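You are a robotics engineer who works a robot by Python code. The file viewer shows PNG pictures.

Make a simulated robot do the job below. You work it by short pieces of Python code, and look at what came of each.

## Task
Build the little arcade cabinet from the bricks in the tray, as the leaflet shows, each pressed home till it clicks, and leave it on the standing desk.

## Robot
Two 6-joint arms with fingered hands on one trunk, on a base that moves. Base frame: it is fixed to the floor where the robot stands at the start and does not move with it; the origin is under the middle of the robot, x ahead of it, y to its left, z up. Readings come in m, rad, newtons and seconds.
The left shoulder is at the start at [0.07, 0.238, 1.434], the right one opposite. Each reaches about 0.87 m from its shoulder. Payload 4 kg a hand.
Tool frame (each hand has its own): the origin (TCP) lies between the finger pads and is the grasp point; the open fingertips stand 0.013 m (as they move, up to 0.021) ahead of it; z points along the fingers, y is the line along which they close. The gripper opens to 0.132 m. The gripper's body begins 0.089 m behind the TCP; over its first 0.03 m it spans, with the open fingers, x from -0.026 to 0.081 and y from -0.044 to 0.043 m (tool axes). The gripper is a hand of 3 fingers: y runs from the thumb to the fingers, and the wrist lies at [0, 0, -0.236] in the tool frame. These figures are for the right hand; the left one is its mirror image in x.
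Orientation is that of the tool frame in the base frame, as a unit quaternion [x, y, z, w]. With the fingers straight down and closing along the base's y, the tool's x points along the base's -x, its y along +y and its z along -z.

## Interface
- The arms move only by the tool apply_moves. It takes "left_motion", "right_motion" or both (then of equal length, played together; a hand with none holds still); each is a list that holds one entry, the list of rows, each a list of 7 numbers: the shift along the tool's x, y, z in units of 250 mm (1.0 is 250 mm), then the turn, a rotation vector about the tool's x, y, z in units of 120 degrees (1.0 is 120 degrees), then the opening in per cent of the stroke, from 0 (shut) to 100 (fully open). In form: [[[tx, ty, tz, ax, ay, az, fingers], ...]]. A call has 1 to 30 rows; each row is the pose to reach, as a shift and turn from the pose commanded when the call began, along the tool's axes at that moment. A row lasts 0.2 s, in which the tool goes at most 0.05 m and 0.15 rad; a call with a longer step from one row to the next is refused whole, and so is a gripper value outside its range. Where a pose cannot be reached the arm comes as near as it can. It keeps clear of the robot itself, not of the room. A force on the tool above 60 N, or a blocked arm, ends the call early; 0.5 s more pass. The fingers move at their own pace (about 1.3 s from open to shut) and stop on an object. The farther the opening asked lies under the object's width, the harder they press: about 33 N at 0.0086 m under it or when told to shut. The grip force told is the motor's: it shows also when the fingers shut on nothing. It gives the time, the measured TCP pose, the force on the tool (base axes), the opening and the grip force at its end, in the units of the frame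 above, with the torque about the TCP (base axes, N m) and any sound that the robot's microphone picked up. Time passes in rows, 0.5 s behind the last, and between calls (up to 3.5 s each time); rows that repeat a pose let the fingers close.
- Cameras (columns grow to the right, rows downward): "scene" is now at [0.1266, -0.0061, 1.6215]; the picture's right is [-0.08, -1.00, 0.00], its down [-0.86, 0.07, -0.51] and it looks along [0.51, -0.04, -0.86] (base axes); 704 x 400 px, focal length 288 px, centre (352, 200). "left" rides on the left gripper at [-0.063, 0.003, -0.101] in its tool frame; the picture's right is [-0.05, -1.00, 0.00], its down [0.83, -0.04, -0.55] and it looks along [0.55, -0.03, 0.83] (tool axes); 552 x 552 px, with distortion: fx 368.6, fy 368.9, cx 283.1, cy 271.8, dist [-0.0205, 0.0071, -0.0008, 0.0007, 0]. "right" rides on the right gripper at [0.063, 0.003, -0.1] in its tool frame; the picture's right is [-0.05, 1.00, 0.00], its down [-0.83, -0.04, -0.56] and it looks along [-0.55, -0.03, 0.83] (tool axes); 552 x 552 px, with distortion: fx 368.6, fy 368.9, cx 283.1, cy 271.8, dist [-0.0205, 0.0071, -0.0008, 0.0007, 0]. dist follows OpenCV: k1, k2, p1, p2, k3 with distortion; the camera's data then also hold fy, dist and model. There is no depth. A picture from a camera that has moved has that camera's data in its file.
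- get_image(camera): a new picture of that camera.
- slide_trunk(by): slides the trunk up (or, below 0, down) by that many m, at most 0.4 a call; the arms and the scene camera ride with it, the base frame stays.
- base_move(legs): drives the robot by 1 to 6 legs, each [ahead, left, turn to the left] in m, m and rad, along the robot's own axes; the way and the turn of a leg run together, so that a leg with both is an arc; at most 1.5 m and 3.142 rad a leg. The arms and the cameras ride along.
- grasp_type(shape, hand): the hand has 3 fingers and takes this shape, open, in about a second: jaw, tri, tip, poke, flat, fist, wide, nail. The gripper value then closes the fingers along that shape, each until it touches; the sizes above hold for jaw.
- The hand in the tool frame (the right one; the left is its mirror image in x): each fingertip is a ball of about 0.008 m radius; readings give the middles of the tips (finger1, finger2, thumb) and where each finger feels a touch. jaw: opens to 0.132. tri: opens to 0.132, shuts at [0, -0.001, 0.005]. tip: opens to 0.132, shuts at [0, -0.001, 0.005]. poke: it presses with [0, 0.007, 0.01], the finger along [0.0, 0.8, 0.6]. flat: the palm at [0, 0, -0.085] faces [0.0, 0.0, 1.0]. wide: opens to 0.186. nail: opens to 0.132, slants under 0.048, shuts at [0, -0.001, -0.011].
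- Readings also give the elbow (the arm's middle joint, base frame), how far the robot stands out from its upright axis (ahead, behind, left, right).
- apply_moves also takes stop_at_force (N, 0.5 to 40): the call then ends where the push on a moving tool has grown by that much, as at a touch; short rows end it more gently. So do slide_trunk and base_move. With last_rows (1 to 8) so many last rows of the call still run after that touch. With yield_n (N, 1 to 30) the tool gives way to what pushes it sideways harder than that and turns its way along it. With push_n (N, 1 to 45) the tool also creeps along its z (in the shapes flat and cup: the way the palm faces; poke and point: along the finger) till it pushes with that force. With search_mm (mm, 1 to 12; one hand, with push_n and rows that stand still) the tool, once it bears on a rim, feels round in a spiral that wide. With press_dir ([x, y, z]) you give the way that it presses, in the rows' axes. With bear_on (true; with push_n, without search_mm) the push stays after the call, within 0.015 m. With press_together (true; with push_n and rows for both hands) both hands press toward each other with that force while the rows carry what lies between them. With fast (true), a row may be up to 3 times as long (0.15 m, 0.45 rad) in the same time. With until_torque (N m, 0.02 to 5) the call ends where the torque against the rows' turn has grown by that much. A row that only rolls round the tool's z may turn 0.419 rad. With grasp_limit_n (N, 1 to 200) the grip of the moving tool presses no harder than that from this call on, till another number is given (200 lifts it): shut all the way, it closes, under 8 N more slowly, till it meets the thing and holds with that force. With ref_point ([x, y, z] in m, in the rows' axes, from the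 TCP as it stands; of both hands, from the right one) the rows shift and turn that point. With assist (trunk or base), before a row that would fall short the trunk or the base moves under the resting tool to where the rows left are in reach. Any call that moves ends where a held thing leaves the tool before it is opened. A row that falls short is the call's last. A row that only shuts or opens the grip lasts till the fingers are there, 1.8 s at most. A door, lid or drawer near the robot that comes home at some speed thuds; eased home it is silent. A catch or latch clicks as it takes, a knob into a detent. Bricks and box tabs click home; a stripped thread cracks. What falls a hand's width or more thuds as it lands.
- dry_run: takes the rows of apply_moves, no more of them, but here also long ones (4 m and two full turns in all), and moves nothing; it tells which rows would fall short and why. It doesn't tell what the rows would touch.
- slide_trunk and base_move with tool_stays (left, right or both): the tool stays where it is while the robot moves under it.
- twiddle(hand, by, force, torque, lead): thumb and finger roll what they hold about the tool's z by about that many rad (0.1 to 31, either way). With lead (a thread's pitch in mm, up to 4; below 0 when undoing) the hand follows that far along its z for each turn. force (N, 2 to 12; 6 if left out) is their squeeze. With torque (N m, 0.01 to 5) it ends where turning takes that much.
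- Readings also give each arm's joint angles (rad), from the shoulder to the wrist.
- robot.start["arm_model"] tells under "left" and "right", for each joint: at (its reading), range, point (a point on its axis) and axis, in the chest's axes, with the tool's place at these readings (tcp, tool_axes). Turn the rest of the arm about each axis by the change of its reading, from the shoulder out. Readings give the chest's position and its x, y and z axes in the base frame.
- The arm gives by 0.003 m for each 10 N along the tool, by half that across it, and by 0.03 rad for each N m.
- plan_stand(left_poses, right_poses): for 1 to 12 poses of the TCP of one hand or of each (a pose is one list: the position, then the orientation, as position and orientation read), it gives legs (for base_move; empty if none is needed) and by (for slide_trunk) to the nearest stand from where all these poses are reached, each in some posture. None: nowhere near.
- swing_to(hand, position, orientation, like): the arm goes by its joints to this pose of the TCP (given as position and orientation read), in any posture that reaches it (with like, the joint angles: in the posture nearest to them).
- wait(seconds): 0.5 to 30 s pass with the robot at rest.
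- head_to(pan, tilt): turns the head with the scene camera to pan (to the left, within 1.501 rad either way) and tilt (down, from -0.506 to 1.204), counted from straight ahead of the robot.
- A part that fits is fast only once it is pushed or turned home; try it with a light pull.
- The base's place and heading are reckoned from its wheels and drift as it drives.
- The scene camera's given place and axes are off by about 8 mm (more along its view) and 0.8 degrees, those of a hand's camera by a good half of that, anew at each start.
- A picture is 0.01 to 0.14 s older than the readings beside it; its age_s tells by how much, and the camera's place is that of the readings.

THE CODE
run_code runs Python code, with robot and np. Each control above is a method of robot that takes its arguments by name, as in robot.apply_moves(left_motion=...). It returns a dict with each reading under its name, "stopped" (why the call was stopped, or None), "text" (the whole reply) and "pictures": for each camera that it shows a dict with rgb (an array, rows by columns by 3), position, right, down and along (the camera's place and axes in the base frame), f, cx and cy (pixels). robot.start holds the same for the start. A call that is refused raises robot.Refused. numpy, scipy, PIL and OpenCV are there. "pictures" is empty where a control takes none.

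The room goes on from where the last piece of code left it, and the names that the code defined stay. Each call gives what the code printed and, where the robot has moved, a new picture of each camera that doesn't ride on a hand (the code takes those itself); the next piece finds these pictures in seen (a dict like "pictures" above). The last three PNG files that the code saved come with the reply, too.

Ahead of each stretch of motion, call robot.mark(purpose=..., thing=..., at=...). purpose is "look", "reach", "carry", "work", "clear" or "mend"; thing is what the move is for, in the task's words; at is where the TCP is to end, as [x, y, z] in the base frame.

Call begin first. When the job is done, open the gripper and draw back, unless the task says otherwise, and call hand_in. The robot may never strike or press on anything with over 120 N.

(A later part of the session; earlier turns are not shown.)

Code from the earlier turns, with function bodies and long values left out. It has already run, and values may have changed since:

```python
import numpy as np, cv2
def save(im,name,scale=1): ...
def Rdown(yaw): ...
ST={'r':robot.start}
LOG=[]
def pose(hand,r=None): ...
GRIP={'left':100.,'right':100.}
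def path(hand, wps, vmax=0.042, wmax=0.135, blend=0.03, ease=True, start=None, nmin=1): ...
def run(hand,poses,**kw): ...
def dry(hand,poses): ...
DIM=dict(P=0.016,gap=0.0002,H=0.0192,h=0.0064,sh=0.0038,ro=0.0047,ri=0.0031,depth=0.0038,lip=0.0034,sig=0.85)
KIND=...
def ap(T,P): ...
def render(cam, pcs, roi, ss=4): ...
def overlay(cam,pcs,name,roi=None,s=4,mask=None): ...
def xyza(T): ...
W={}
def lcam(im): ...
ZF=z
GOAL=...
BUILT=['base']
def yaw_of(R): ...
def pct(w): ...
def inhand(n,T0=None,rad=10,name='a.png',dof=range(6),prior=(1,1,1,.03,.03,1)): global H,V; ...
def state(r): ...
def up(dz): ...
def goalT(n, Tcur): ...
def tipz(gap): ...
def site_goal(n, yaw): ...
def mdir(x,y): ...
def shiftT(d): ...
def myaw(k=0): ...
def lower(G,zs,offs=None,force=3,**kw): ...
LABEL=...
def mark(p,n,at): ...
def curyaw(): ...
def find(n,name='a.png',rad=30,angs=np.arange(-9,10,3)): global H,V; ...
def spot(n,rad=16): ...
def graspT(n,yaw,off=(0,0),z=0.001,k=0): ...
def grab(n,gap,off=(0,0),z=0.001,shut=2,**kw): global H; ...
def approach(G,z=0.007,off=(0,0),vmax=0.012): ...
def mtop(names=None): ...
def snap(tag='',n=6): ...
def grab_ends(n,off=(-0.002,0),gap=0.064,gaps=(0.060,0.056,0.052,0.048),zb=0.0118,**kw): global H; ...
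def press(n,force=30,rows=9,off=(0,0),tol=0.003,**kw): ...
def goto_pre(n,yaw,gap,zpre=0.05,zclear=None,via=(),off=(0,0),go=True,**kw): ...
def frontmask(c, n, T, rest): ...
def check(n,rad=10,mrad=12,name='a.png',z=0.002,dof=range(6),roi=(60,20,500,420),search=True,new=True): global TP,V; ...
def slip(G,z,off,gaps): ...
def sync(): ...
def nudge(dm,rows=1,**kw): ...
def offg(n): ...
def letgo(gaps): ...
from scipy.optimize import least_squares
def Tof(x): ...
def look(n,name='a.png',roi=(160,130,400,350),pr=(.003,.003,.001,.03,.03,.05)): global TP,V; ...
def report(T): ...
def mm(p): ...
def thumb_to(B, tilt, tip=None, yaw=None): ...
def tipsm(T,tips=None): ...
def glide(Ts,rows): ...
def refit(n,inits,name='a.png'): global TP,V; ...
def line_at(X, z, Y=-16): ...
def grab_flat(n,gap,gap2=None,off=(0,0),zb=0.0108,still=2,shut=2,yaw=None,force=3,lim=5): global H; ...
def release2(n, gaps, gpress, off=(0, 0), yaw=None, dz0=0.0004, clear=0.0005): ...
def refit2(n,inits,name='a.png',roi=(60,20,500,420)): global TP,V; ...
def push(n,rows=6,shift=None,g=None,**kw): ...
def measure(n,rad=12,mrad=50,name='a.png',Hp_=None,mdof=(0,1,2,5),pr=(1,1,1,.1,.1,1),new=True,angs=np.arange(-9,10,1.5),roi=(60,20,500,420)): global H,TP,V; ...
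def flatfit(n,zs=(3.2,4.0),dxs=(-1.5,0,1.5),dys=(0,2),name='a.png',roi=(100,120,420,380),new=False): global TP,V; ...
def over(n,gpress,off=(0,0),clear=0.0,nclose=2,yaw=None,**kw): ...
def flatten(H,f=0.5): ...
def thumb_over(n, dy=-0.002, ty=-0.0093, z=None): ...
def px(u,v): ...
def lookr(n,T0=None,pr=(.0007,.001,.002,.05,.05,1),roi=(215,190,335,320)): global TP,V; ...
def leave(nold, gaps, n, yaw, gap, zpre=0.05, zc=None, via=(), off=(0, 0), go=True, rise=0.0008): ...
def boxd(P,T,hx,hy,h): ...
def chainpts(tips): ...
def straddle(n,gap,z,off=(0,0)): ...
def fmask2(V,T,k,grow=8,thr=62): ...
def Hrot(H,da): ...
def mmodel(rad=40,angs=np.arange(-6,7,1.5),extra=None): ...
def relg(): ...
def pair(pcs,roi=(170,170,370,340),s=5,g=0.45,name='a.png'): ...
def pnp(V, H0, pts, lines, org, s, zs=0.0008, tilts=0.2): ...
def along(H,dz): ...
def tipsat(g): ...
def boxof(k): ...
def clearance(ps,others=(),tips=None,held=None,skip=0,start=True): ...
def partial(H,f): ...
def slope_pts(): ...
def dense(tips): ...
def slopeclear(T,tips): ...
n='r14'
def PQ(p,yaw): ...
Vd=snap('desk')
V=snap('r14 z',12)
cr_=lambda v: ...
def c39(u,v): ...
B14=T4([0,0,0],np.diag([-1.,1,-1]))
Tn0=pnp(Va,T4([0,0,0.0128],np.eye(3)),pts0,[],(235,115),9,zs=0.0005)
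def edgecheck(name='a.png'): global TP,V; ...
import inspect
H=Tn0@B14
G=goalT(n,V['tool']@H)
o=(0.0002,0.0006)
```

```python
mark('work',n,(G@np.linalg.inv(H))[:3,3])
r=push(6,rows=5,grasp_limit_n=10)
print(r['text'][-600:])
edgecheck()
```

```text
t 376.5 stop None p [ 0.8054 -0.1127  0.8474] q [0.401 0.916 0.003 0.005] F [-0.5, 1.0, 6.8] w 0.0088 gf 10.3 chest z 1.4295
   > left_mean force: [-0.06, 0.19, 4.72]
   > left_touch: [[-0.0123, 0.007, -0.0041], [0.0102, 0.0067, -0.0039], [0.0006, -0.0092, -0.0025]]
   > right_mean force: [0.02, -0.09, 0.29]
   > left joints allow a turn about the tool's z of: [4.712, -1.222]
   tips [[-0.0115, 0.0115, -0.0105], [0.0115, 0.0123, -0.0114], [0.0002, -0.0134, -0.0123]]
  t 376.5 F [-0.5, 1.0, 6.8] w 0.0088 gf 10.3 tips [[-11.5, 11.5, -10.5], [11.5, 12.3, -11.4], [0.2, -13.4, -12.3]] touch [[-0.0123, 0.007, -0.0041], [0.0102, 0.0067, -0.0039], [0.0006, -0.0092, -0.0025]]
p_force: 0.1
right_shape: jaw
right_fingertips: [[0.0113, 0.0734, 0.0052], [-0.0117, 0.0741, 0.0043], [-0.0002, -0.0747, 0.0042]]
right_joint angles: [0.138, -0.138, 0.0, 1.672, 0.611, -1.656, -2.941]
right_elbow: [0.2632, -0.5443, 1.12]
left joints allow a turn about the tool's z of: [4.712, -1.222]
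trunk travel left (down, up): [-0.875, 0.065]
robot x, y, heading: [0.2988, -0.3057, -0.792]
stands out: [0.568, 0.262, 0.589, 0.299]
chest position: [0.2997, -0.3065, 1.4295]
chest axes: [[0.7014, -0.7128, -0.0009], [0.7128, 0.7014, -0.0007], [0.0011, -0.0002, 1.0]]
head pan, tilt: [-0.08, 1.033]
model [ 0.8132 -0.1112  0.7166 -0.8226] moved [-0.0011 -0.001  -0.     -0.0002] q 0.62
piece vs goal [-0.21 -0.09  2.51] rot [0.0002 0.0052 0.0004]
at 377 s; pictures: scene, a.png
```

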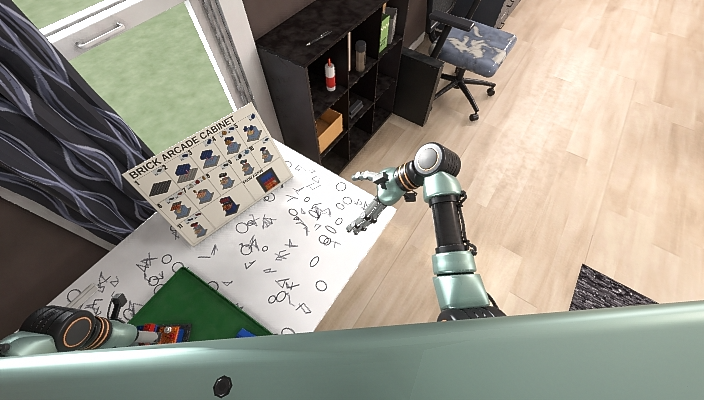

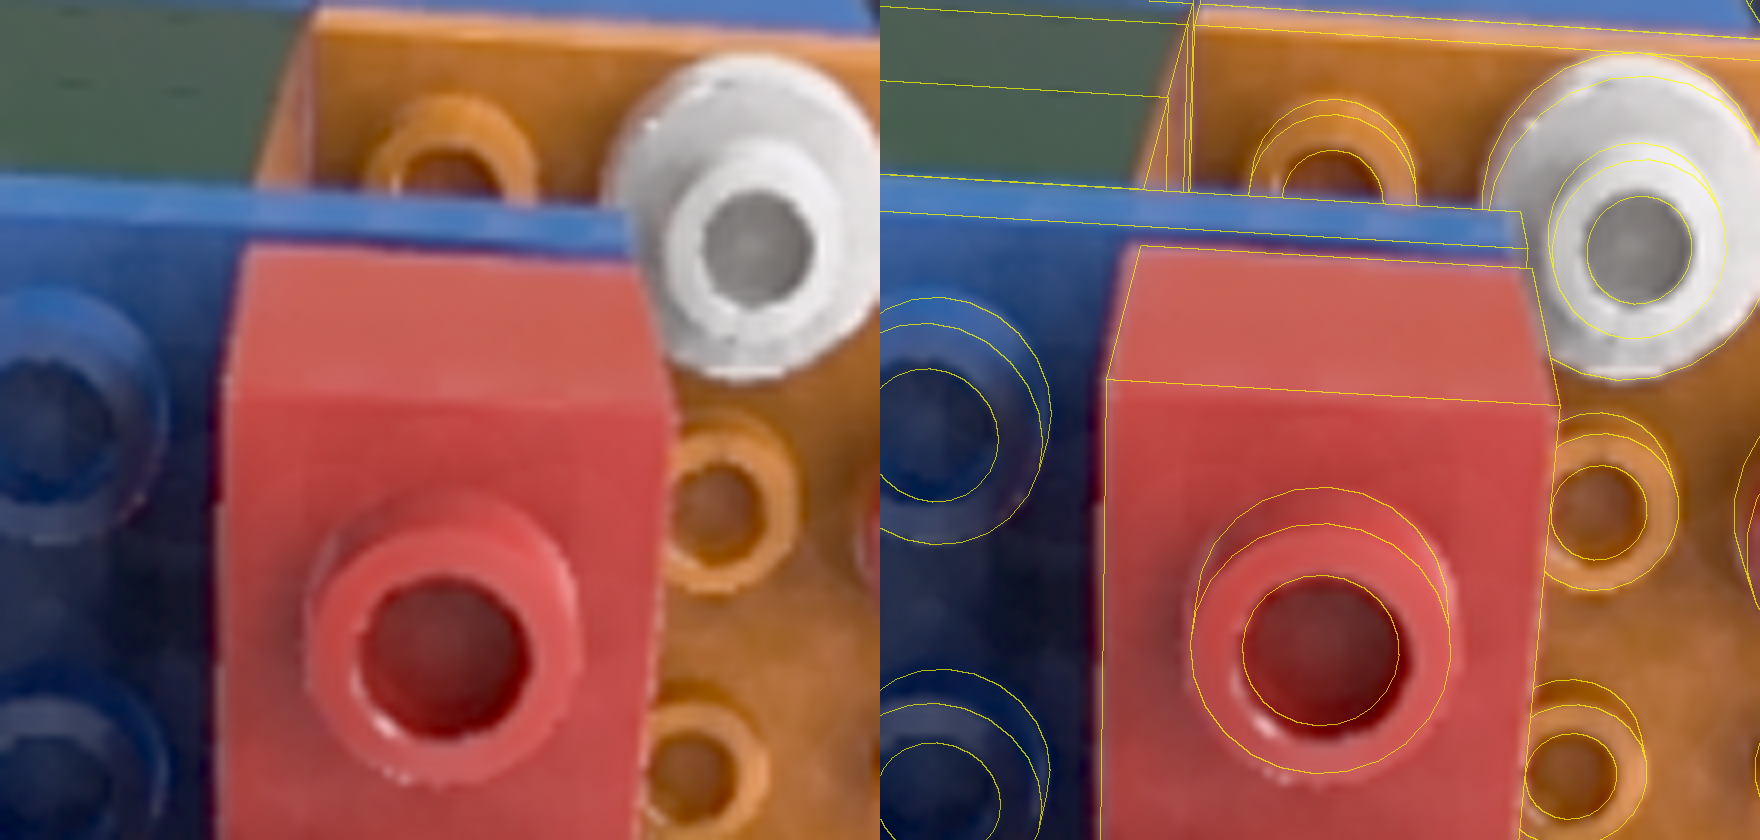

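```python
r=push(20,rows=8,shift=mdir(0,0.0004),grasp_limit_n=12)
print([l for l in r['text'].split('\n') if 'sound' in l or 'click' in l or 'heard' in l])
edgecheck()
```

```text
t 378.4 stop None p [ 0.8064 -0.1137  0.8407] q [0.401 0.916 0.004 0.006] F [-1.3, 2.9, 19.3] w 0.0122 gf 11.9 chest z 1.4297
   > left_mean force: [-0.77, 1.79, 14.99]
   > left_touch: [[-0.0111, 0.0069, -0.0062], [0.012, 0.0068, -0.0064], [0.0012, -0.0093, -0.0056]]
   > right_mean force: [-0.03, 0.07, -0.06]
   > left joints allow a turn about the tool's z of: [4.712, -1.222]
   > heard: click
   tips [[-0.012, 0.0124, -0.0121], [0.0126, 0.0116, -0.0118], [-0.0006, -0.0148, -0.014]]
  t 378.4 F [-1.3, 2.9, 19.3] w 0.0122 gf 11.9 tips [[-12.0, 12.4, -12.1], [12.6, 11.6, -11.8], [-0.6, -14.8, -14.0]] touch [[-0.0111, 0.0069, -0.0062], [0.012, 0.0068, -0.0064], [0.0012, -0.0093, -0.0056]]
['heard: click']
model [ 0.8138 -0.1116  0.7163 -0.8241] moved [ 0.0006 -0.0004 -0.0004 -0.0015] q 0.61
piece vs goal [ 0.31 -0.6  -2.29] rot [ 0.0006  0.0036 -0.0015]
at 378 s; pictures: scene, a.png
```

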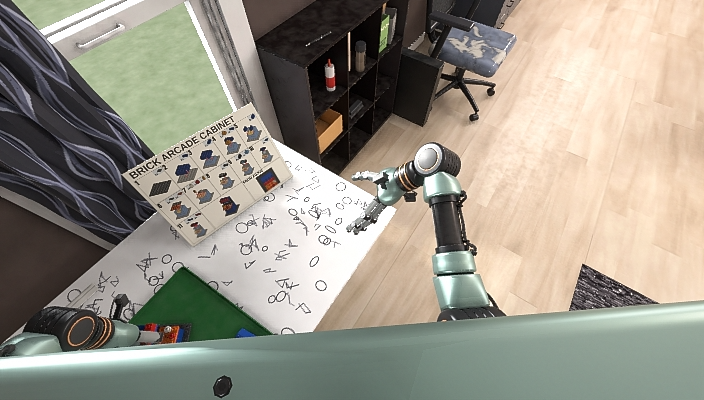

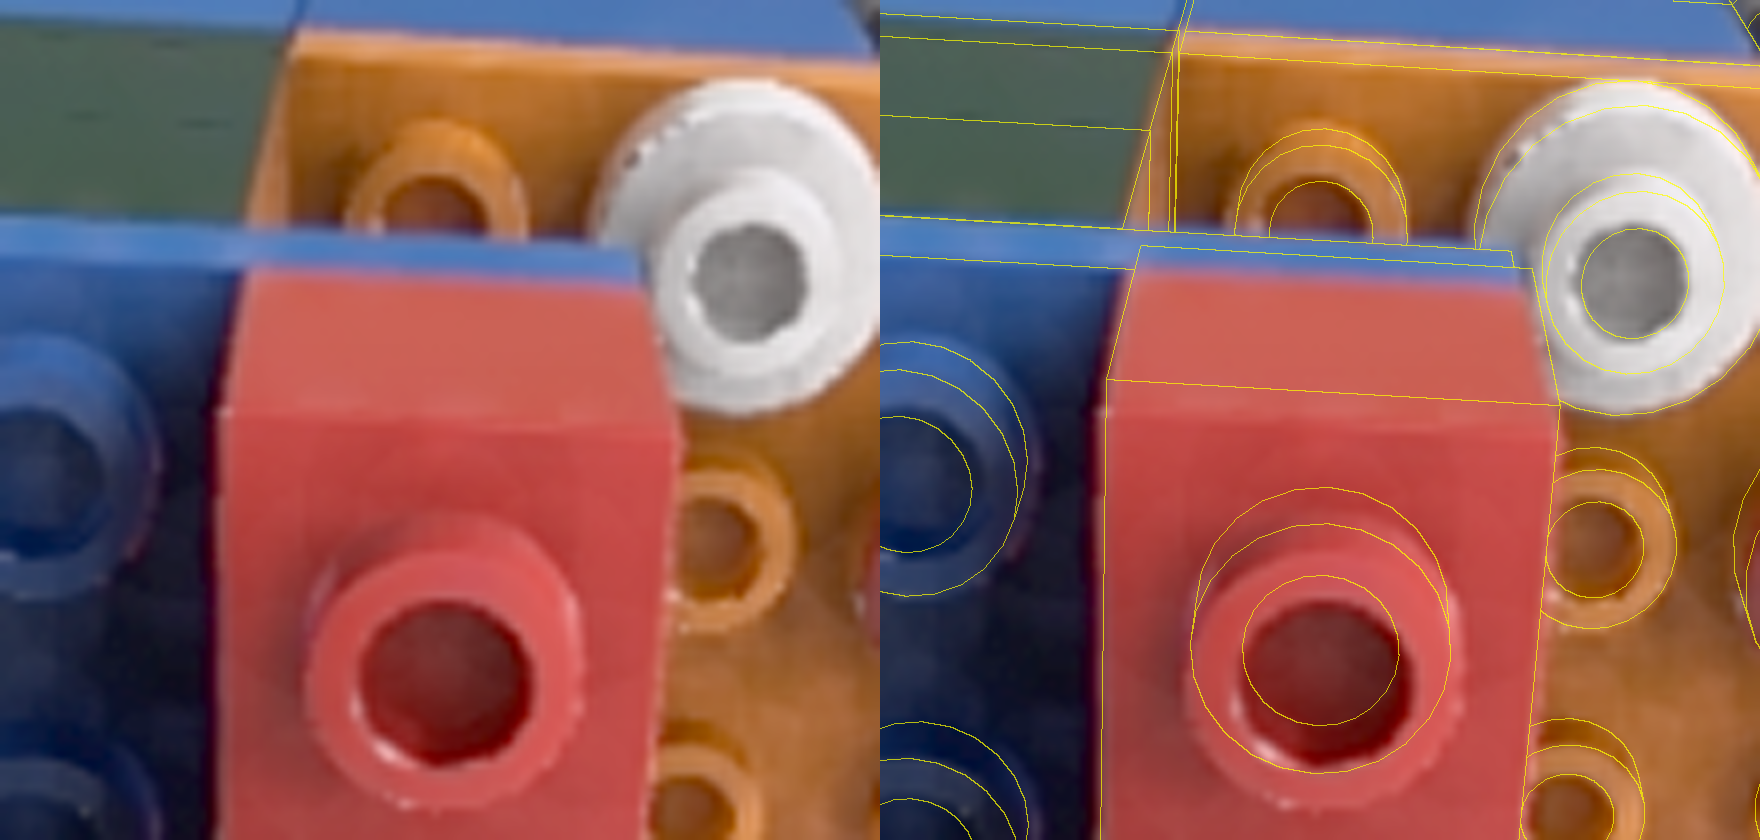

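```python
BUILT.append('r14');n='b14'
print(KIND[n],GOAL[n],xyza(W[n]),curyaw(),myaw(-1),LABEL.get(n))
import re
src=inspect.getsource(overlay);print(src)
```

```text
slope [[1.     0.     0.     0.    ]
 [0.     1.     0.     0.016 ]
 [0.     0.     1.     0.1152]
 [0.     0.     0.     1.    ]] [ 0.6535 -0.2581  0.7197 -2.8861] -0.8268207358014217 -2.3948812545952043 blue slope brick (step 11)
at 378 s; pictures: none, as the robot has not moved
```

```python
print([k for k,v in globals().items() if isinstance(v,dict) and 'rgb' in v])
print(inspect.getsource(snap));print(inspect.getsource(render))
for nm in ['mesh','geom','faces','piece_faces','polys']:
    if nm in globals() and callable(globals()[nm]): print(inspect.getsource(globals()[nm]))
c=lcam(Vd);a=overlay(c,[('slope',W['b14'])],None,s=5);print(a.shape);save(a,'a.png')
```

```text
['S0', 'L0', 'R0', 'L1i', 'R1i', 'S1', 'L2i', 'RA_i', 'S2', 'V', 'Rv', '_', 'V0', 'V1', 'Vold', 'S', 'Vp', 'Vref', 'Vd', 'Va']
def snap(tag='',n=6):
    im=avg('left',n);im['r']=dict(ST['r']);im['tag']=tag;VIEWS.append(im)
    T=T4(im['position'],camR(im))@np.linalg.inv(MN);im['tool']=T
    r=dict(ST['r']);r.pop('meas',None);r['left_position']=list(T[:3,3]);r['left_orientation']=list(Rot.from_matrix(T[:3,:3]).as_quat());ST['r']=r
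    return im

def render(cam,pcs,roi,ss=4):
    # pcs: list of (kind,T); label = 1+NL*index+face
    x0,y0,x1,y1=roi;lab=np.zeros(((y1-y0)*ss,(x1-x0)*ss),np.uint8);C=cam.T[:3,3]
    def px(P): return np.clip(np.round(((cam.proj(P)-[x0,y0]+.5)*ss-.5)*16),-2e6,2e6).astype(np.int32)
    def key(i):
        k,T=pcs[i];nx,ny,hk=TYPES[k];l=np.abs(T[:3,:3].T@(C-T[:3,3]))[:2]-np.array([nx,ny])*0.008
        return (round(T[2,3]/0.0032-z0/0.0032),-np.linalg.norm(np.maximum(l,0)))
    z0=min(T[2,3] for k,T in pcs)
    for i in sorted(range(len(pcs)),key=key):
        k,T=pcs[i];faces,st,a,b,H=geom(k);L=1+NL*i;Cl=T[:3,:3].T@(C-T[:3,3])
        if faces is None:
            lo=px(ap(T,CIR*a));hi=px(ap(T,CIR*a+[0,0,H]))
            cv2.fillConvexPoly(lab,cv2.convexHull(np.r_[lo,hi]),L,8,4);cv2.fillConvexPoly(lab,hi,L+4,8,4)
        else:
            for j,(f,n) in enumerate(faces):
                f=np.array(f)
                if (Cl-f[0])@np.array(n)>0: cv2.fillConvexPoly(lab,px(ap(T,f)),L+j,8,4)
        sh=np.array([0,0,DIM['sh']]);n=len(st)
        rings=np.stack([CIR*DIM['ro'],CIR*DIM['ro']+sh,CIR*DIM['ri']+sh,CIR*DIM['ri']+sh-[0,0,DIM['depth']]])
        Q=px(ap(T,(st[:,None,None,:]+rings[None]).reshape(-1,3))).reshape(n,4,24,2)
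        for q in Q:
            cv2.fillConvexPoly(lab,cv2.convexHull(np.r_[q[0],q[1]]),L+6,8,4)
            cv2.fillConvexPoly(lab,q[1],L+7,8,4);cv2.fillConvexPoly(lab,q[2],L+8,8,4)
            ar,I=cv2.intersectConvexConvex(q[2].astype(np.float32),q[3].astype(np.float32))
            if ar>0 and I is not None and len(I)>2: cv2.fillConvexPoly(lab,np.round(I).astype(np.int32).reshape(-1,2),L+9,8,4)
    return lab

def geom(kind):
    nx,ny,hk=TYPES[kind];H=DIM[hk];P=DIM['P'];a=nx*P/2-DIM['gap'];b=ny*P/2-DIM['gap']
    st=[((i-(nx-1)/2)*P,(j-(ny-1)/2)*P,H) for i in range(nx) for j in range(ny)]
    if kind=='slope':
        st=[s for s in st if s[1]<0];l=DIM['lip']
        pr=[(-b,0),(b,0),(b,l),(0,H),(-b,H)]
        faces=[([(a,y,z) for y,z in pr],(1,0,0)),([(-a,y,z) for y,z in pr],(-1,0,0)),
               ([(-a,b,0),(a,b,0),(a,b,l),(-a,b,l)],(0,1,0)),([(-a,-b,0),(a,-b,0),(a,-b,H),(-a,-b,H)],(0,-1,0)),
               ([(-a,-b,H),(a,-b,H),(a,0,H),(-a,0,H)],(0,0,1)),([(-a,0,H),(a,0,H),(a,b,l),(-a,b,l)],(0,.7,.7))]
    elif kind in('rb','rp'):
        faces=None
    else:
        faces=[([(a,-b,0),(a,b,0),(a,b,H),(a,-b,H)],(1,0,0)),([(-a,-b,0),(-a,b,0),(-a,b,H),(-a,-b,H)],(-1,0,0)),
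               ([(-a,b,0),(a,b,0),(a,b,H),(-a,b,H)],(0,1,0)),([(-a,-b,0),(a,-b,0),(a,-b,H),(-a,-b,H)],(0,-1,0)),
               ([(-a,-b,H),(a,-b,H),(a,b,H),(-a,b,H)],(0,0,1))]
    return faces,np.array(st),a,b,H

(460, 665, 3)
at 378 s; pictures: a.png
```

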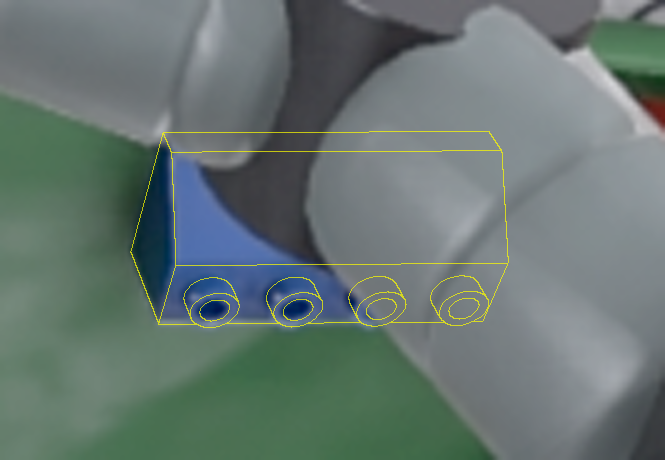

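```python
for b in GOAL: print(b,KIND[b],np.round(GOAL[b][:3,3]*1000,1),round(xyza(GOAL[b])[3],2))
print(DIM)
for t in LOG:
    if 'heard' in t:
        g=lambda k:re.search(k+r': ([^\n]*)',t).group(1)
        print(g('time'),g('heard'),g('left_gripper_width'),g('left_grasp_force'),g('left_ft_force'),g('left_touch') if 'left_touch' in t else '')
g_keep=GRIP['left']
ps=leave('r14',[0.018,0.022],'b14',-1.315,0.072,zpre=0.052,go=False)
GRIP['left']=g_keep
print(clearance(ps,others=['b14'],skip=2))
for p,R,g in ps: print(np.round(p,4),round(yaw_of(R),3),round(g,1))
```

```text
base p66 [0. 0. 0.] 0.0
b24a b24 [ 0.  16.   6.4] 0.0
b24b b24 [  0.  -16.    6.4] 0.0
b24d b24 [-16.    0.   25.6] 1.57
b24e b24 [16.   0.  25.6] 1.57
y22 b22 [  0.  -16.   44.8] 0.0
b24c b24 [ 0.  16.  44.8] 0.0
b12a b12 [-24.  -16.   44.8] 1.57
b12b b12 [ 24.  -16.   44.8] 1.57
kp24 p24 [ 0. 16. 64.] 0.0
op34 p34 [  0. -24.  64.] 0.0
yel rb [-24.  -24.   70.4] 0.0
white rp [ 24.  -24.   70.4] 0.0
red rp [  8.  -40.   70.4] 0.0
k24 b24 [ 0.  16.  70.4] 0.0
k12a b12 [24.  16.  89.6] 1.57
k12b b12 [-24.   16.   89.6] 1.57
lb22 b22 [ 0.  16.  89.6] 0.0
bp34 p34 [  0.    8.  108.8] 0.0
r14 b14 [  0.   -8.  115.2] 0.0
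b14 slope [  0.   16.  115.2] 0.0
{'P': 0.016, 'gap': 0.0002, 'H': 0.0192, 'h': 0.0064, 'sh': 0.004, 'ro': 0.0045, 'ri': 0.0027, 'depth': 0.003, 'lip': 0.0055, 'sig': 0.62}
53.2 click 0.0115 5.2 [0.4, 2.4, 19.8] [[-0.0091, 0.0089, -0.0062], [0.0109, 0.0104, -0.0068], [-0.0026, -0.0111, -0.0072]]
78.6 click 0.0242 5.0 [1.1, -6.9, 35.1] [[-0.0093, 0.0147, -0.0088], [0.0099, 0.0161, -0.0092], [0.0021, -0.017, -0.0085]]
96.2 click 0.0121 4.9 [-1.1, -0.3, 32.1] [[-0.0095, 0.0071, -0.0078], [0.0077, 0.007, -0.0074], [-0.0031, -0.0119, -0.0077]]
113.5 click 0.0202 0.1 [-7.3, 2.9, 33.7] [[-0.0065, 0.0117, -0.0037], [0.0113, 0.0115, -0.0043], [-0.0057, -0.014, -0.0036]]
127.9 click 0.0114 4.8 [-1.0, 5.4, 23.4] [[-0.0102, 0.01, -0.0059], [0.0099, 0.0104, -0.007], [0.0037, -0.0125, -0.0068]]
145.7 click 0.0241 5.0 [-3.1, 5.3, 31.2] [[-0.0093, 0.0178, -0.0072], [0.0087, 0.019, -0.0057], [-0.0006, -0.0139, -0.0069]]
163.4 click 0.0001 5.1 [-1.1, 0.7, 18.1] [[-0.0094, -0.0014, -0.0087], [0.0076, 0.001, -0.008], [-0.0026, -0.0052, -0.0091]]
190.3 click 0.0001 5.1 [-3.4, 1.4, 14.8] [-, [0.0086, -0.0001, -0.009], [-0.0013, -0.0048, -0.0072]]
207.2 click 0.0135 4.6 [-0.6, 4.6, 32.6] [[-0.0074, 0.0094, -0.0071], [0.0103, 0.0094, -0.0074], [0.0012, -0.0124, -0.0074]]
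230.4 click 0.011 8.0 [-0.1, 6.8, 30.8] [[-0.0064, 0.0074, -0.0078], [0.0104, 0.0069, -0.0078], [-0.0036, -0.01, -0.0092]]
244.4 click 0.0001 3.8 [-1.8, 2.2, 10.1] [-, -, [-0.0003, -0.0029, -0.0075]]
263.7 click 0.006 3.4 [-1.2, -0.1, 8.6] [[-0.0073, 0.004, -0.0037], [0.0071, 0.0056, -0.0042], [-0.0002, -0.0065, -0.0046]]
277.8 click 0.0074 7.0 [-1.2, -0.6, 8.9] [[-0.0066, 0.0052, -0.0063], [0.0075, 0.004, -0.0055], [-0.0001, -0.0064, -0.0117]]
293.9 click 0.0093 0.0 [-5.3, 4.2, 33.8] [[-0.0087, 0.0075, -0.0037], [0.0098, 0.0075, -0.0037], [-0.0006, -0.0105, -0.0041]]
308.9 click 0.0123 7.9 [-3.1, 0.2, 11.7] [-, [0.0076, 0.0162, -0.0039], [0.0045, -0.0147, -0.0027]]
320.9 click 0.0287 12.9 [-1.4, 2.2, 19.2] [[-0.0123, 0.0141, -0.0128], [0.0111, 0.0136, -0.0129], [0.0006, -0.0172, -0.01]]
340.5 click 0.0104 0.1 [-1.7, 2.2, 22.8] [[-0.0091, 0.0078, -0.0042], [0.011, 0.0101, -0.0037], [-0.0011, -0.0088, -0.0038]]
354.9 click 0.0426 4.6 [-2.7, 4.1, 29.4] [[-0.0104, 0.0214, -0.0078], [0.012, 0.0218, -0.0094], [0.0, -0.0254, -0.0074]]
378.4 click 0.0122 11.9 [-1.3, 2.9, 19.3] [[-0.0111, 0.0069, -0.0062], [0.012, 0.0068, -0.0064], [0.0012, -0.0093, -0.0056]]
commanded - measured [ 0.0035  0.002  -0.0078]
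12 every row is in reach
left fingertips at the last pose, as now bent (base frame): [[0.668, -0.267, 0.781], [0.662, -0.244, 0.781], [0.639, -0.262, 0.782]]
[(2, np.float64(3.6), 'r14'), (3, np.float64(8.1), 'r14'), (4, np.float64(19.2), 'r14'), (5, np.float64(28.7), 'r14'), (6, np.float64(41.2), 'r14'), (7, np.float64(53.3), 'r14'), (8, np.float64(69.7), 'red'), (9, np.float64(50.1), 'b14'), (10, np.float64(25.9), 'b14'), (11, np.float64(16.4), 'b14')]
[ 0.8044 -0.1138  0.8429] -0.827 13.6
[ 0.8044 -0.1138  0.8433] -0.827 16.7
[ 0.8044 -0.1138  0.8483] -0.827 16.7
[ 0.8033 -0.1148  0.8644] -0.827 16.7
[ 0.7843 -0.133   0.8772] -0.872 16.7
[ 0.7572 -0.1589  0.8785] -0.968 24.2
[ 0.73   -0.185   0.8785] -1.066 32.2
[ 0.71   -0.204   0.8556] -1.132 38.0
[ 0.6918 -0.2215  0.8276] -1.191 43.4
[ 0.6736 -0.2389  0.7996] -1.25 48.7
[ 0.6599 -0.252   0.7785] -1.294 52.7
[ 0.6535 -0.2581  0.7687] -1.315 54.5
at 378 s; pictures: scene
```

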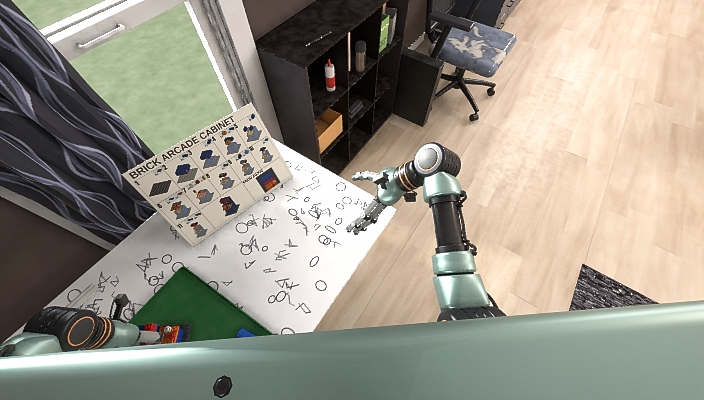

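```python
r=leave('r14',[0.018,0.022],'b14',-1.315,0.072,zpre=0.052)
find('b14')
```

```text
t 382.5 stop None p [ 0.6518 -0.2597  0.7693] q [ 0.608  0.794 -0.002 -0.001] F [0.3, -0.8, -0.2] w 0.0718 gf 0.0 chest z 1.4295
   > left joints allow a turn about the tool's z of: [4.014, -1.92]
  t 382.5 F [0.3, -0.8, -0.2] w 0.0718 gf 0.0 tips [[-11.8, 44.0, 5.0], [12.1, 43.5, 5.2], [0.1, -45.0, 3.9]] touch None
b14 [ 0.6548 -0.2584  0.7166 -2.8909] was [ 0.6535 -0.2581  0.7197 -2.8861] q 0.72 sig [0.     0.     0.     0.0005]
at 383 s; pictures: scene, a.png
```

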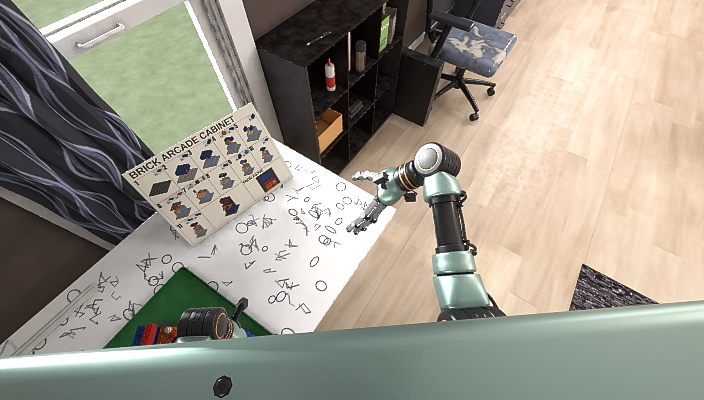

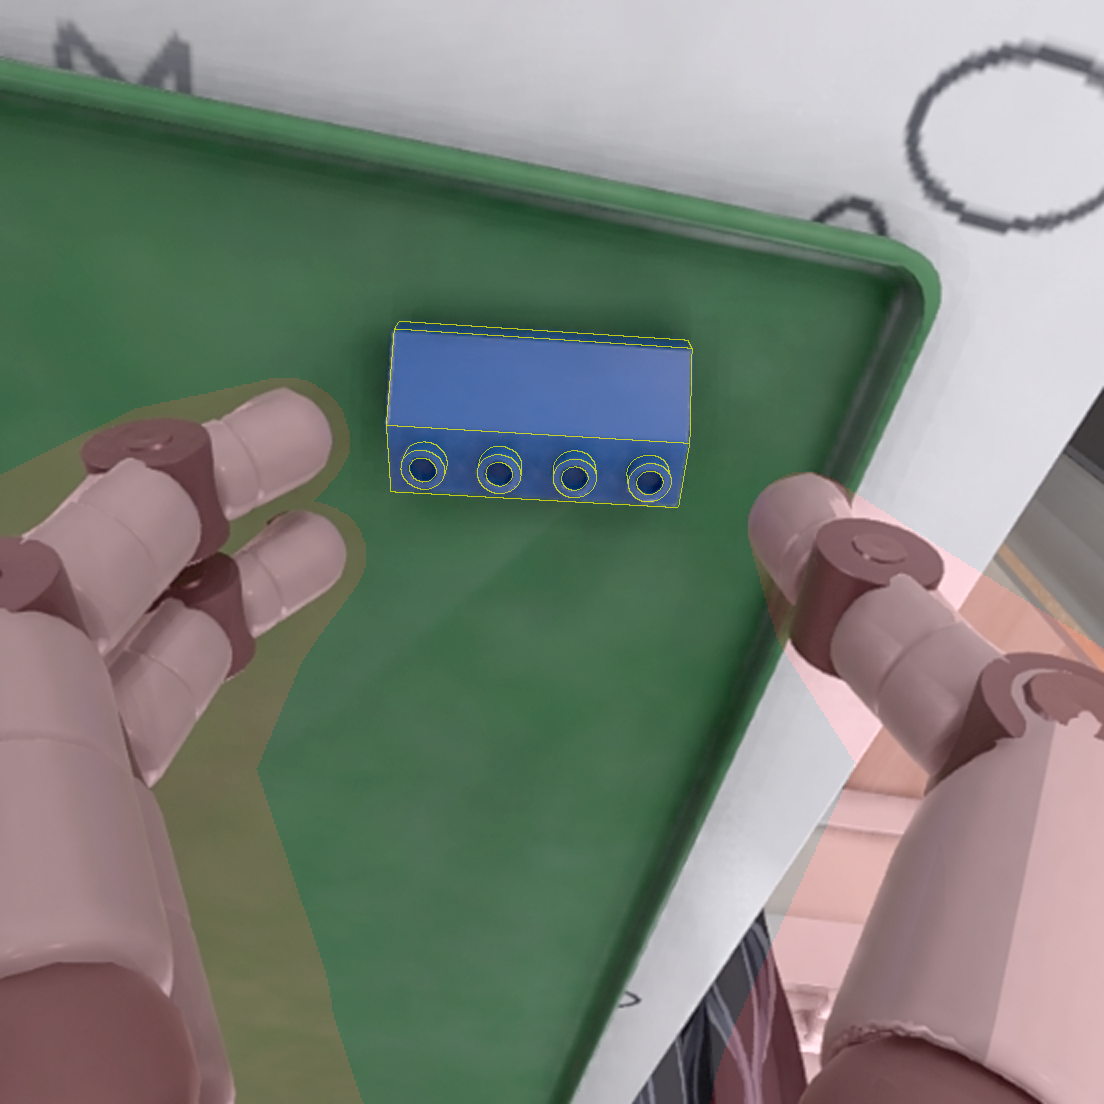

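```python
c=lcam(V);print([m for m in dir(c) if not m.startswith('_')])
def backp(c,px,z):
    f=lambda x:c.proj(np.array([[x[0],x[1],z]]))[0]-np.array(px)
    return np.r_[least_squares(f,[0.65,-0.25]).x,z]
Tg=graspT(n,curyaw(),(0.0015,0),0.0102+tipz(0.062));Ti=np.linalg.inv(Tg)
for px in [(905/2,330/2),(845/2,470/2),(770/2,660/2)]:
    print('rim top in tool',np.round(ap(Ti,backp(c,px,ZF+0.010))*1000,1))
for w in (0.070,0.062):
    print(w,[(np.round(q*1000,1).tolist(),rr) for q,rr in chainpts(tipsat(pct(w)))[2]][:6])
for t in LOG:
    g=lambda k:re.search(k+r': ([^\n]*)',t).group(1)
    try:
        if 0.05<float(g('left_gripper_width'))<0.07: print(g('time'),g('left_gripper_width'),g('left_grasp_force'),g('left_fingertips'),g('left_touch') if 'left_touch' in t else '',g('left_position'))
    except Exception as e: pass
```

```text
['K', 'T', 'd', 'onz', 'proj', 'rgb']
rim top in tool [-25.5 -75.8  -1.7]
rim top in tool [  7.5 -72.3  -1.7]
rim top in tool [ 66.5 -67.9  -1.7]
0.07 [([0.0, -44.0, 2.3], np.float64(0.008)), ([0.0, -44.6, -2.3], np.float64(0.0083)), ([0.0, -45.3, -6.8], np.float64(0.0086)), ([0.0, -45.9, -11.4], np.float64(0.0089)), ([0.0, -46.5, -15.9], np.float64(0.0092)), ([0.0, -47.1, -20.5], np.float64(0.0095))]
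0.062 [([0.0, -40.0, -2.9], np.float64(0.008)), ([0.0, -42.5, -6.8], np.float64(0.0083)), ([0.0, -45.0, -10.7], np.float64(0.0086)), ([0.0, -47.4, -14.5], np.float64(0.0089)), ([0.0, -49.9, -18.4], np.float64(0.0092)), ([0.0, -52.4, -22.3], np.float64(0.0095))]
57.8 0.0509 4.9 [[-0.0127, 0.0322, -0.0104], [0.0122, 0.0311, -0.0104], [0.0004, -0.0381, -0.0096]]  [0.819, -0.2406, 0.7318]
61.1 0.0599 0.1 [[-0.0121, 0.0387, -0.0013], [0.0119, 0.0385, -0.0021], [-0.0003, -0.0399, -0.0017]]  [0.8202, -0.2394, 0.749]
63.9 0.0506 5.1 [[-0.0117, 0.0339, -0.01], [0.0115, 0.034, -0.0103], [0.0002, -0.0379, -0.0079]]  [0.8234, -0.2301, 0.7178]
65.1 0.0503 5.1 [[-0.0125, 0.0338, -0.0107], [0.0128, 0.0325, -0.0105], [-0.0002, -0.0368, -0.0084]] [[-0.0105, 0.0298, -0.0052], [0.0114, 0.0298, -0.0053], [0.0003, -0.0339, -0.0079]] [0.8256, -0.2309, 0.7312]
68.5 0.0503 4.8 [[-0.0125, 0.0338, -0.0107], [0.0128, 0.0325, -0.0105], [-0.0002, -0.0368, -0.0084]] [[-0.0113, 0.0299, -0.0051], [0.012, 0.0301, -0.0047], [0.0004, -0.0344, -0.0081]] [0.7923, -0.149, 0.7453]
70.5 0.0503 4.6 [[-0.0116, 0.0343, -0.0116], [0.0121, 0.0343, -0.0103], [-0.0013, -0.0382, -0.0078]]  [0.7891, -0.1487, 0.7313]
99.7 0.0636 0.1 [[-0.0125, 0.0405, -0.0002], [0.0114, 0.0393, 0.0002], [0.0002, -0.0408, -0.0013]]  [0.8491, 0.1978, 0.7679]
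102.0 0.0589 5.1 [[-0.0113, 0.0361, -0.0043], [0.0115, 0.0366, -0.0041], [0.0005, -0.036, -0.0036]]  [0.8558, 0.1935, 0.7212]
106.2 0.0565 4.6 [[-0.0119, 0.0349, -0.0042], [0.0124, 0.0359, -0.0057], [-0.0011, -0.0349, -0.0063]] [[-0.0118, 0.032, -0.0045], [0.0121, 0.0323, -0.0046], [-0.0001, -0.0308, -0.0058]] [0.8177, -0.1259, 0.7775]
107.6 0.0565 5.1 [[-0.0119, 0.0349, -0.0042], [0.0124, 0.0359, -0.0057], [-0.0011, -0.0349, -0.0063]] [[-0.0118, 0.0318, -0.0053], [0.0113, 0.032, -0.0048], [-0.0003, -0.0313, -0.0062]] [0.8166, -0.1292, 0.7529]
108.7 0.0563 4.9 [[-0.0119, 0.0349, -0.0042], [0.0124, 0.0359, -0.0057], [-0.0011, -0.0349, -0.0063]] [[-0.0124, 0.0325, -0.005], [0.0114, 0.0319, -0.0049], [-0.0003, -0.0322, -0.0062]] [0.8167, -0.1265, 0.7479]
132.9 0.064 0.0 [[-0.0126, 0.04, 0.0005], [0.0121, 0.0404, 0.0002], [0.0, -0.0406, -0.0011]]  [0.692, 0.0067, 0.7713]
135.2 0.0584 5.3 [[-0.0121, 0.0366, -0.0033], [0.012, 0.0373, -0.0045], [-0.0004, -0.036, -0.0051]]  [0.6952, 0.0072, 0.7213]
137.9 0.0565 5.3 [[-0.0117, 0.0355, -0.0048], [0.012, 0.0354, -0.0046], [0.0003, -0.0361, -0.006]] [[-0.0126, 0.0316, -0.0047], [0.0118, 0.0328, -0.0046], [0.0003, -0.0327, -0.006]] [0.8168, -0.1008, 0.7954]
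139.3 0.0565 5.0 [[-0.0117, 0.0355, -0.0048], [0.012, 0.0354, -0.0046], [0.0003, -0.0361, -0.006]] [[-0.0122, 0.0312, -0.0057], [0.0118, 0.0324, -0.0052], [0.0001, -0.0315, -0.0055]] [0.8168, -0.1018, 0.7728]
140.4 0.0565 4.3 [[-0.0117, 0.0355, -0.0048], [0.012, 0.0354, -0.0046], [0.0003, -0.0361, -0.006]] [[-0.0115, 0.0321, -0.0051], [0.0121, 0.0325, -0.0046], [-0.0001, -0.0322, -0.0057]] [0.8161, -0.1038, 0.7696]
193.3 0.052 0.1 [[-0.0112, 0.0337, -0.0065], [0.0125, 0.0339, -0.007], [-0.0004, -0.0359, -0.0078]]  [0.8069, 0.1092, 0.7609]
194.8 0.0516 0.0 [[-0.0118, 0.0316, -0.0081], [0.0124, 0.0318, -0.0077], [-0.0006, -0.0323, -0.0107]]  [0.8077, 0.1088, 0.7157]
356.5 0.0522 0.0 [[-0.0118, 0.0344, -0.0083], [0.0117, 0.0338, -0.008], [0.0, -0.0349, -0.0089]]  [0.8232, -0.1052, 0.8243]
at 383 s; pictures: none, as the robot has not moved
```

```python
r=grab_ends(n,off=(0.002,0),gap=0.064,gaps=(0.060,0.057),zb=0.0095)
T=inhand(n)
print(np.round(ap(np.linalg.inv(H),np.array(r['left_fingertips']))*1000,1))
```

```text
t 384.0 stop None p [ 0.6573 -0.2573  0.7267] q [0.614 0.789 0.003 0.   ] F [-0.8, 3.2, 20.0] w 0.0687 gf 4.7 chest z 1.4297
   > left_touch: [[-0.0123, 0.0402, 0.0123], [0.0107, 0.0387, 0.0125], [-0.0008, -0.0443, 0.0105]]
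   > left joints allow a turn about the tool's z of: [4.014, -1.92]
  t 384.0 F [-0.8, 3.2, 20.0] w 0.0687 gf 4.7 tips [[-12.7, 39.7, 2.5], [11.4, 39.2, 3.1], [0.2, -39.7, 2.0]] touch [[-0.0123, 0.0402, 0.0123], [0.0107, 0.0387, 0.0125], [-0.0008, -0.0443, 0.0105]]
in tool [-0.0009  0.0006  0.0113] tilt [-0.0075  0.0059] yaw -1.5684 world [ 0.6567 -0.257   0.7166 -2.89  ] q 0.55
[[-39.   11.8   9.1]
 [-38.6 -12.3   8.3]
 [ 40.4  -1.3   9.1]]
at 384 s; pictures: scene, a.png
```

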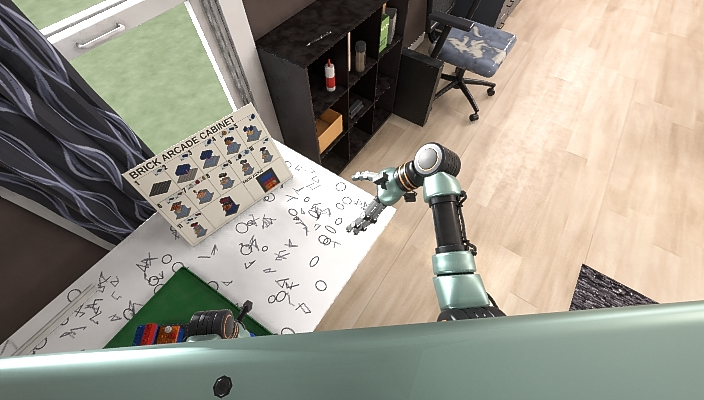

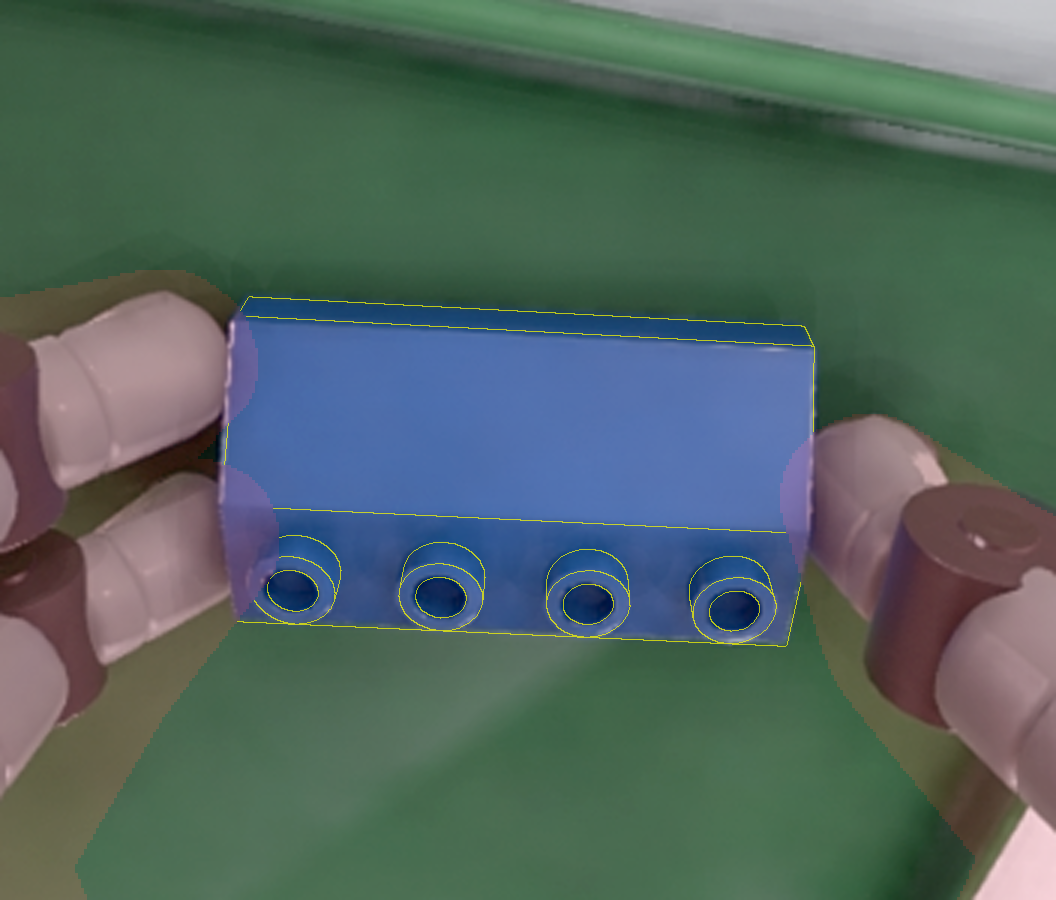

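```python
p0,R0_=sync()
Tg=graspT(n,curyaw(),(0.002,0),0.0);R=Tg[:3,:3];xy=Tg[:2,3]
ps=[(np.array([*xy,0.7292]),R,pct(0.0615)),(np.array([*xy,0.7285]),R,pct(0.0615)),(np.array([*xy,0.7270]),R,pct(0.0615))]
mark('mend',n,[*xy,0.7212])
r=run('left',ps,grasp_limit_n=8);state(r)
T=inhand(n)
print(np.round(ap(np.linalg.inv(H),np.array(r['left_fingertips']))*1000,1))
```

```text
commanded - measured [ 0.001   0.0004 -0.0081]
t 385.0 stop None p [ 0.6546 -0.2567  0.7275] q [ 0.613  0.79   0.    -0.005] F [-0.2, 0.2, 0.0] w 0.0679 gf 7.9 chest z 1.4283
   > left_touch: [[-0.0116, 0.0324, 0.0022], [0.0109, 0.0323, 0.0033], [-0.0005, -0.0319, 0.0017]]
   > left joints allow a turn about the tool's z of: [4.014, -1.92]
  t 385.0 F [-0.2, 0.2, 0.0] w 0.0679 gf 7.9 tips [[-11.7, 39.0, 3.1], [11.6, 38.4, 3.0], [0.6, -39.9, 2.1]] touch [[-0.0116, 0.0324, 0.0022], [0.0109, 0.0323, 0.0033], [-0.0005, -0.0319, 0.0017]]
in tool [-0.0009  0.0007  0.0108] tilt [0.0005 0.0098] yaw -1.5678 world [ 0.6536 -0.2579  0.7165 -2.8906] q 0.58
[[-38.2  10.9   8.1]
 [-37.7 -12.4   8.2]
 [ 40.7  -1.6   8.3]]
at 385 s; pictures: scene, a.png
```

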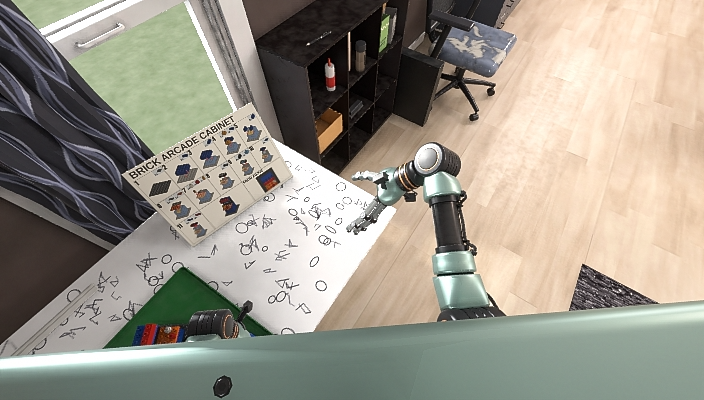

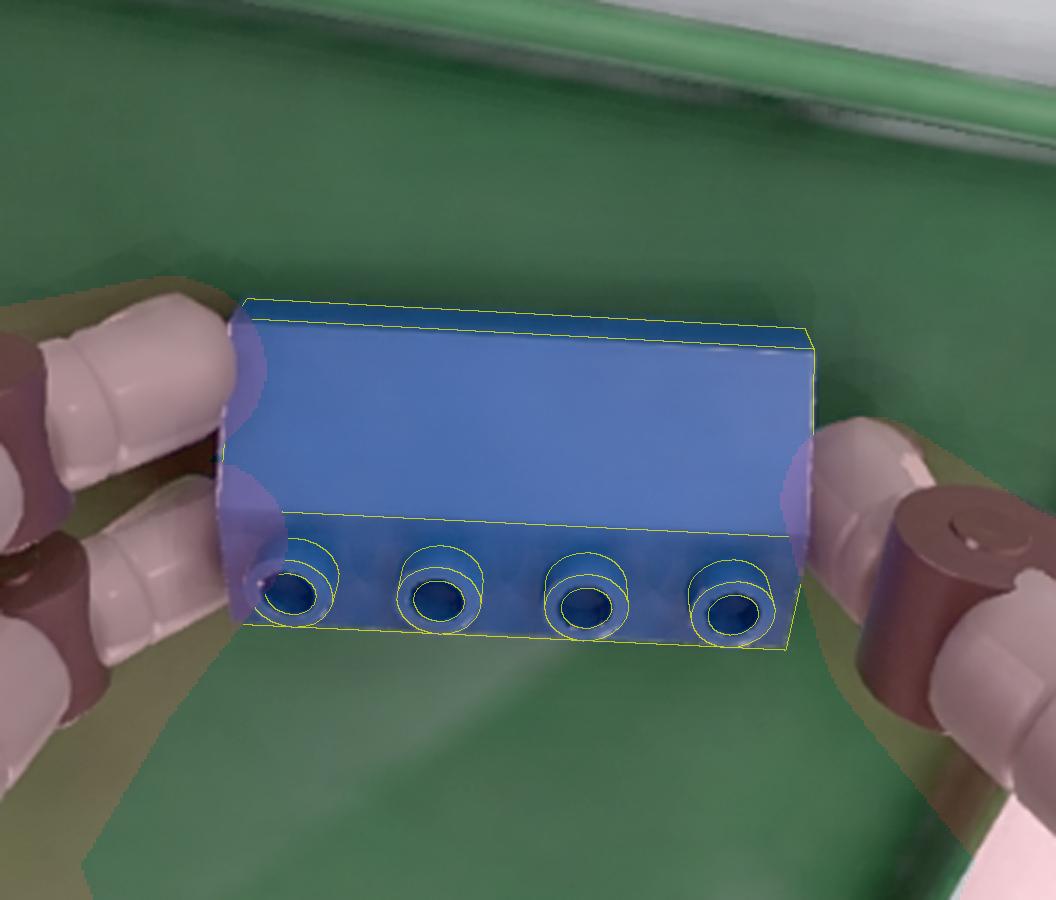

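```python
p0,R0_=sync();y0=curyaw();g=pct(0.055)
G=site_goal(n,0.747);Hi=np.linalg.inv(H)
Tt=shiftT(mdir(0,0.005))@up(0.013)@G@Hi;pt=Tt[:3,3];yt=yaw_of(Tt[:3,:3]);print(pt,yt)
Rl=Rdown(y0)
ps=[(p0+[0,0,0.003],Rl,g),(p0+[0,0,0.010],Rl,g)]
zt=pt[2]+0.024;d=pt-p0
wps=[(p0+[0,0,0.032],Rl,g),(np.array([*(p0[:2]+d[:2]*0.5),zt]),Rdown(y0+(yt-y0)*0.55),g),(np.array([*(pt[:2]+mdir(0,0.003)[:2]),zt-0.001]),Rdown(yt),g),(pt,Tt[:3,:3],g)]
gk=GRIP['left'];GRIP['left']=g
ps+=path('left',wps,start=ps[-1][:2],blend=0.008,vmax=0.030);GRIP['left']=gk
print(len(ps),dry('left',ps))
print([(i,float(a),b) for i,a,b in clearance(ps,held=n,tips=ST['r']['left_fingertips'])])
for p,R,g_ in ps: print(np.round(p,4),round(yaw_of(R),3))
```

```text
[ 0.8291 -0.0986  0.8552] 0.7436738882002516
21 left hand would fall short: row 16, 17, 18, 19, 20, 21 (row 16: joint 6 at its end (1 is at the shoulder); short by 0.012 m and 0.087 rad; another posture of the arm reaches the last pose; with assist the robot looks for a place from which the rows are in reach)
left fingertips at the last pose, as now bent (base frame): [[0.813, -0.061, 0.854], [0.796, -0.078, 0.853], [0.857, -0.127, 0.854]]
[(0, 103.4, 'op34'), (1, 103.3, 'op34'), (2, 103.3, 'red'), (3, 96.9, 'red'), (4, 85.6, 'red'), (5, 76.4, 'red'), (6, 68.7, 'red'), (7, 61.6, 'red'), (8, 56.0, 'red'), (9, 53.9, 'r14'), (10, 46.7, 'r14'), (11, 42.1, 'r14'), (12, 30.7, 'r14'), (13, 19.7, 'r14'), (14, 13.4, 'r14'), (15, 13.0, 'r14'), (16, 12.8, 'r14'), (17, 12.7, 'r14'), (18, 12.6, 'r14'), (19, 6.1, 'r14'), (20, 2.3, 'r14')]
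[ 0.6528 -0.2573  0.7303] -1.323
[ 0.6528 -0.2573  0.7373] -1.323
[ 0.6528 -0.2573  0.7505] -1.323
[ 0.6578 -0.2527  0.7662] -1.258
[ 0.668  -0.2436  0.78  ] -1.127
[ 0.6781 -0.2345  0.7938] -0.996
[ 0.6882 -0.2254  0.8075] -0.866
[ 0.6984 -0.2162  0.8213] -0.735
[ 0.7085 -0.2071  0.8351] -0.605
[ 0.7186 -0.198   0.8489] -0.474
[ 0.7288 -0.1889  0.8627] -0.343
[ 0.7389 -0.1797  0.8764] -0.213
[ 0.7511 -0.1688  0.8791] -0.082
[ 0.7638 -0.1574  0.879 ] 0.049
[ 0.7764 -0.1459  0.8788] 0.179
[ 0.7891 -0.1345  0.8787] 0.31
[ 0.8018 -0.1231  0.8786] 0.44
[ 0.8145 -0.1116  0.8784] 0.571
[ 0.8272 -0.1002  0.8783] 0.701
[ 0.8301 -0.0976  0.8656] 0.744
[ 0.8291 -0.0986  0.8552] 0.744
at 385 s; pictures: scene
```

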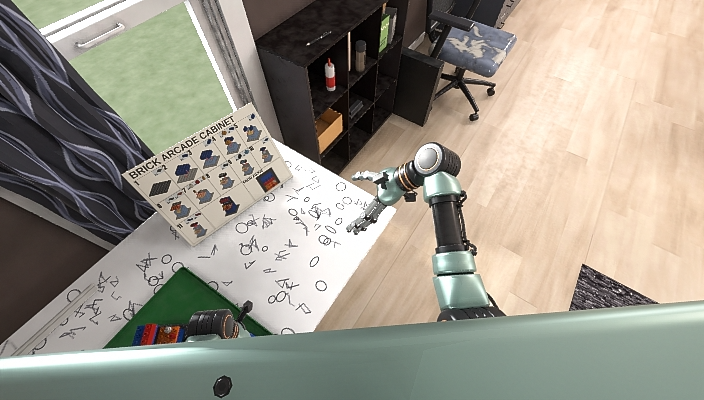

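```python
am=robot.start['arm_model']['left'];print(am)
r=ST['r'];print(r['left_joint angles'] if 'left_joint angles' in r else [k for k in r])
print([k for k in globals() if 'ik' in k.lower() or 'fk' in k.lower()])
Tf=G@Hi
print(robot.plan_stand(left_poses=[PQ(Tf[:3,3],0.747),PQ(Tf[:3,3]+[0,0,0.04],0.747)])['text'])
```

```text
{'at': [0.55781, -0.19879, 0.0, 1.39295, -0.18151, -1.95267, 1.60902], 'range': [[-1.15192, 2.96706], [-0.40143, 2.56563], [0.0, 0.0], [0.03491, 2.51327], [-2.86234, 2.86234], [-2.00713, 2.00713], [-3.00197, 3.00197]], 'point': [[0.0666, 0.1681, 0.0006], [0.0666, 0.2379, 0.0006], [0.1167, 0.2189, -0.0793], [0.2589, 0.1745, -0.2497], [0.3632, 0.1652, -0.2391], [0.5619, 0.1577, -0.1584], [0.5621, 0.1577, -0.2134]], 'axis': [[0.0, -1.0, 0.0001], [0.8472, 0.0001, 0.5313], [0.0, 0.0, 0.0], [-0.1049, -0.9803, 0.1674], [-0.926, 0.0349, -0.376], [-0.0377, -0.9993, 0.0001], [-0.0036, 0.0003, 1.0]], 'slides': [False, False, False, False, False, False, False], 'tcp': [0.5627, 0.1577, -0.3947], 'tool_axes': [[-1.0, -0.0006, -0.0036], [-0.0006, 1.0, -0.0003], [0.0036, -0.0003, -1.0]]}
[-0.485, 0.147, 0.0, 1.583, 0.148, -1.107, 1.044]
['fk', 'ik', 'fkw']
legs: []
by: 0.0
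at 385 s; pictures: scene
```

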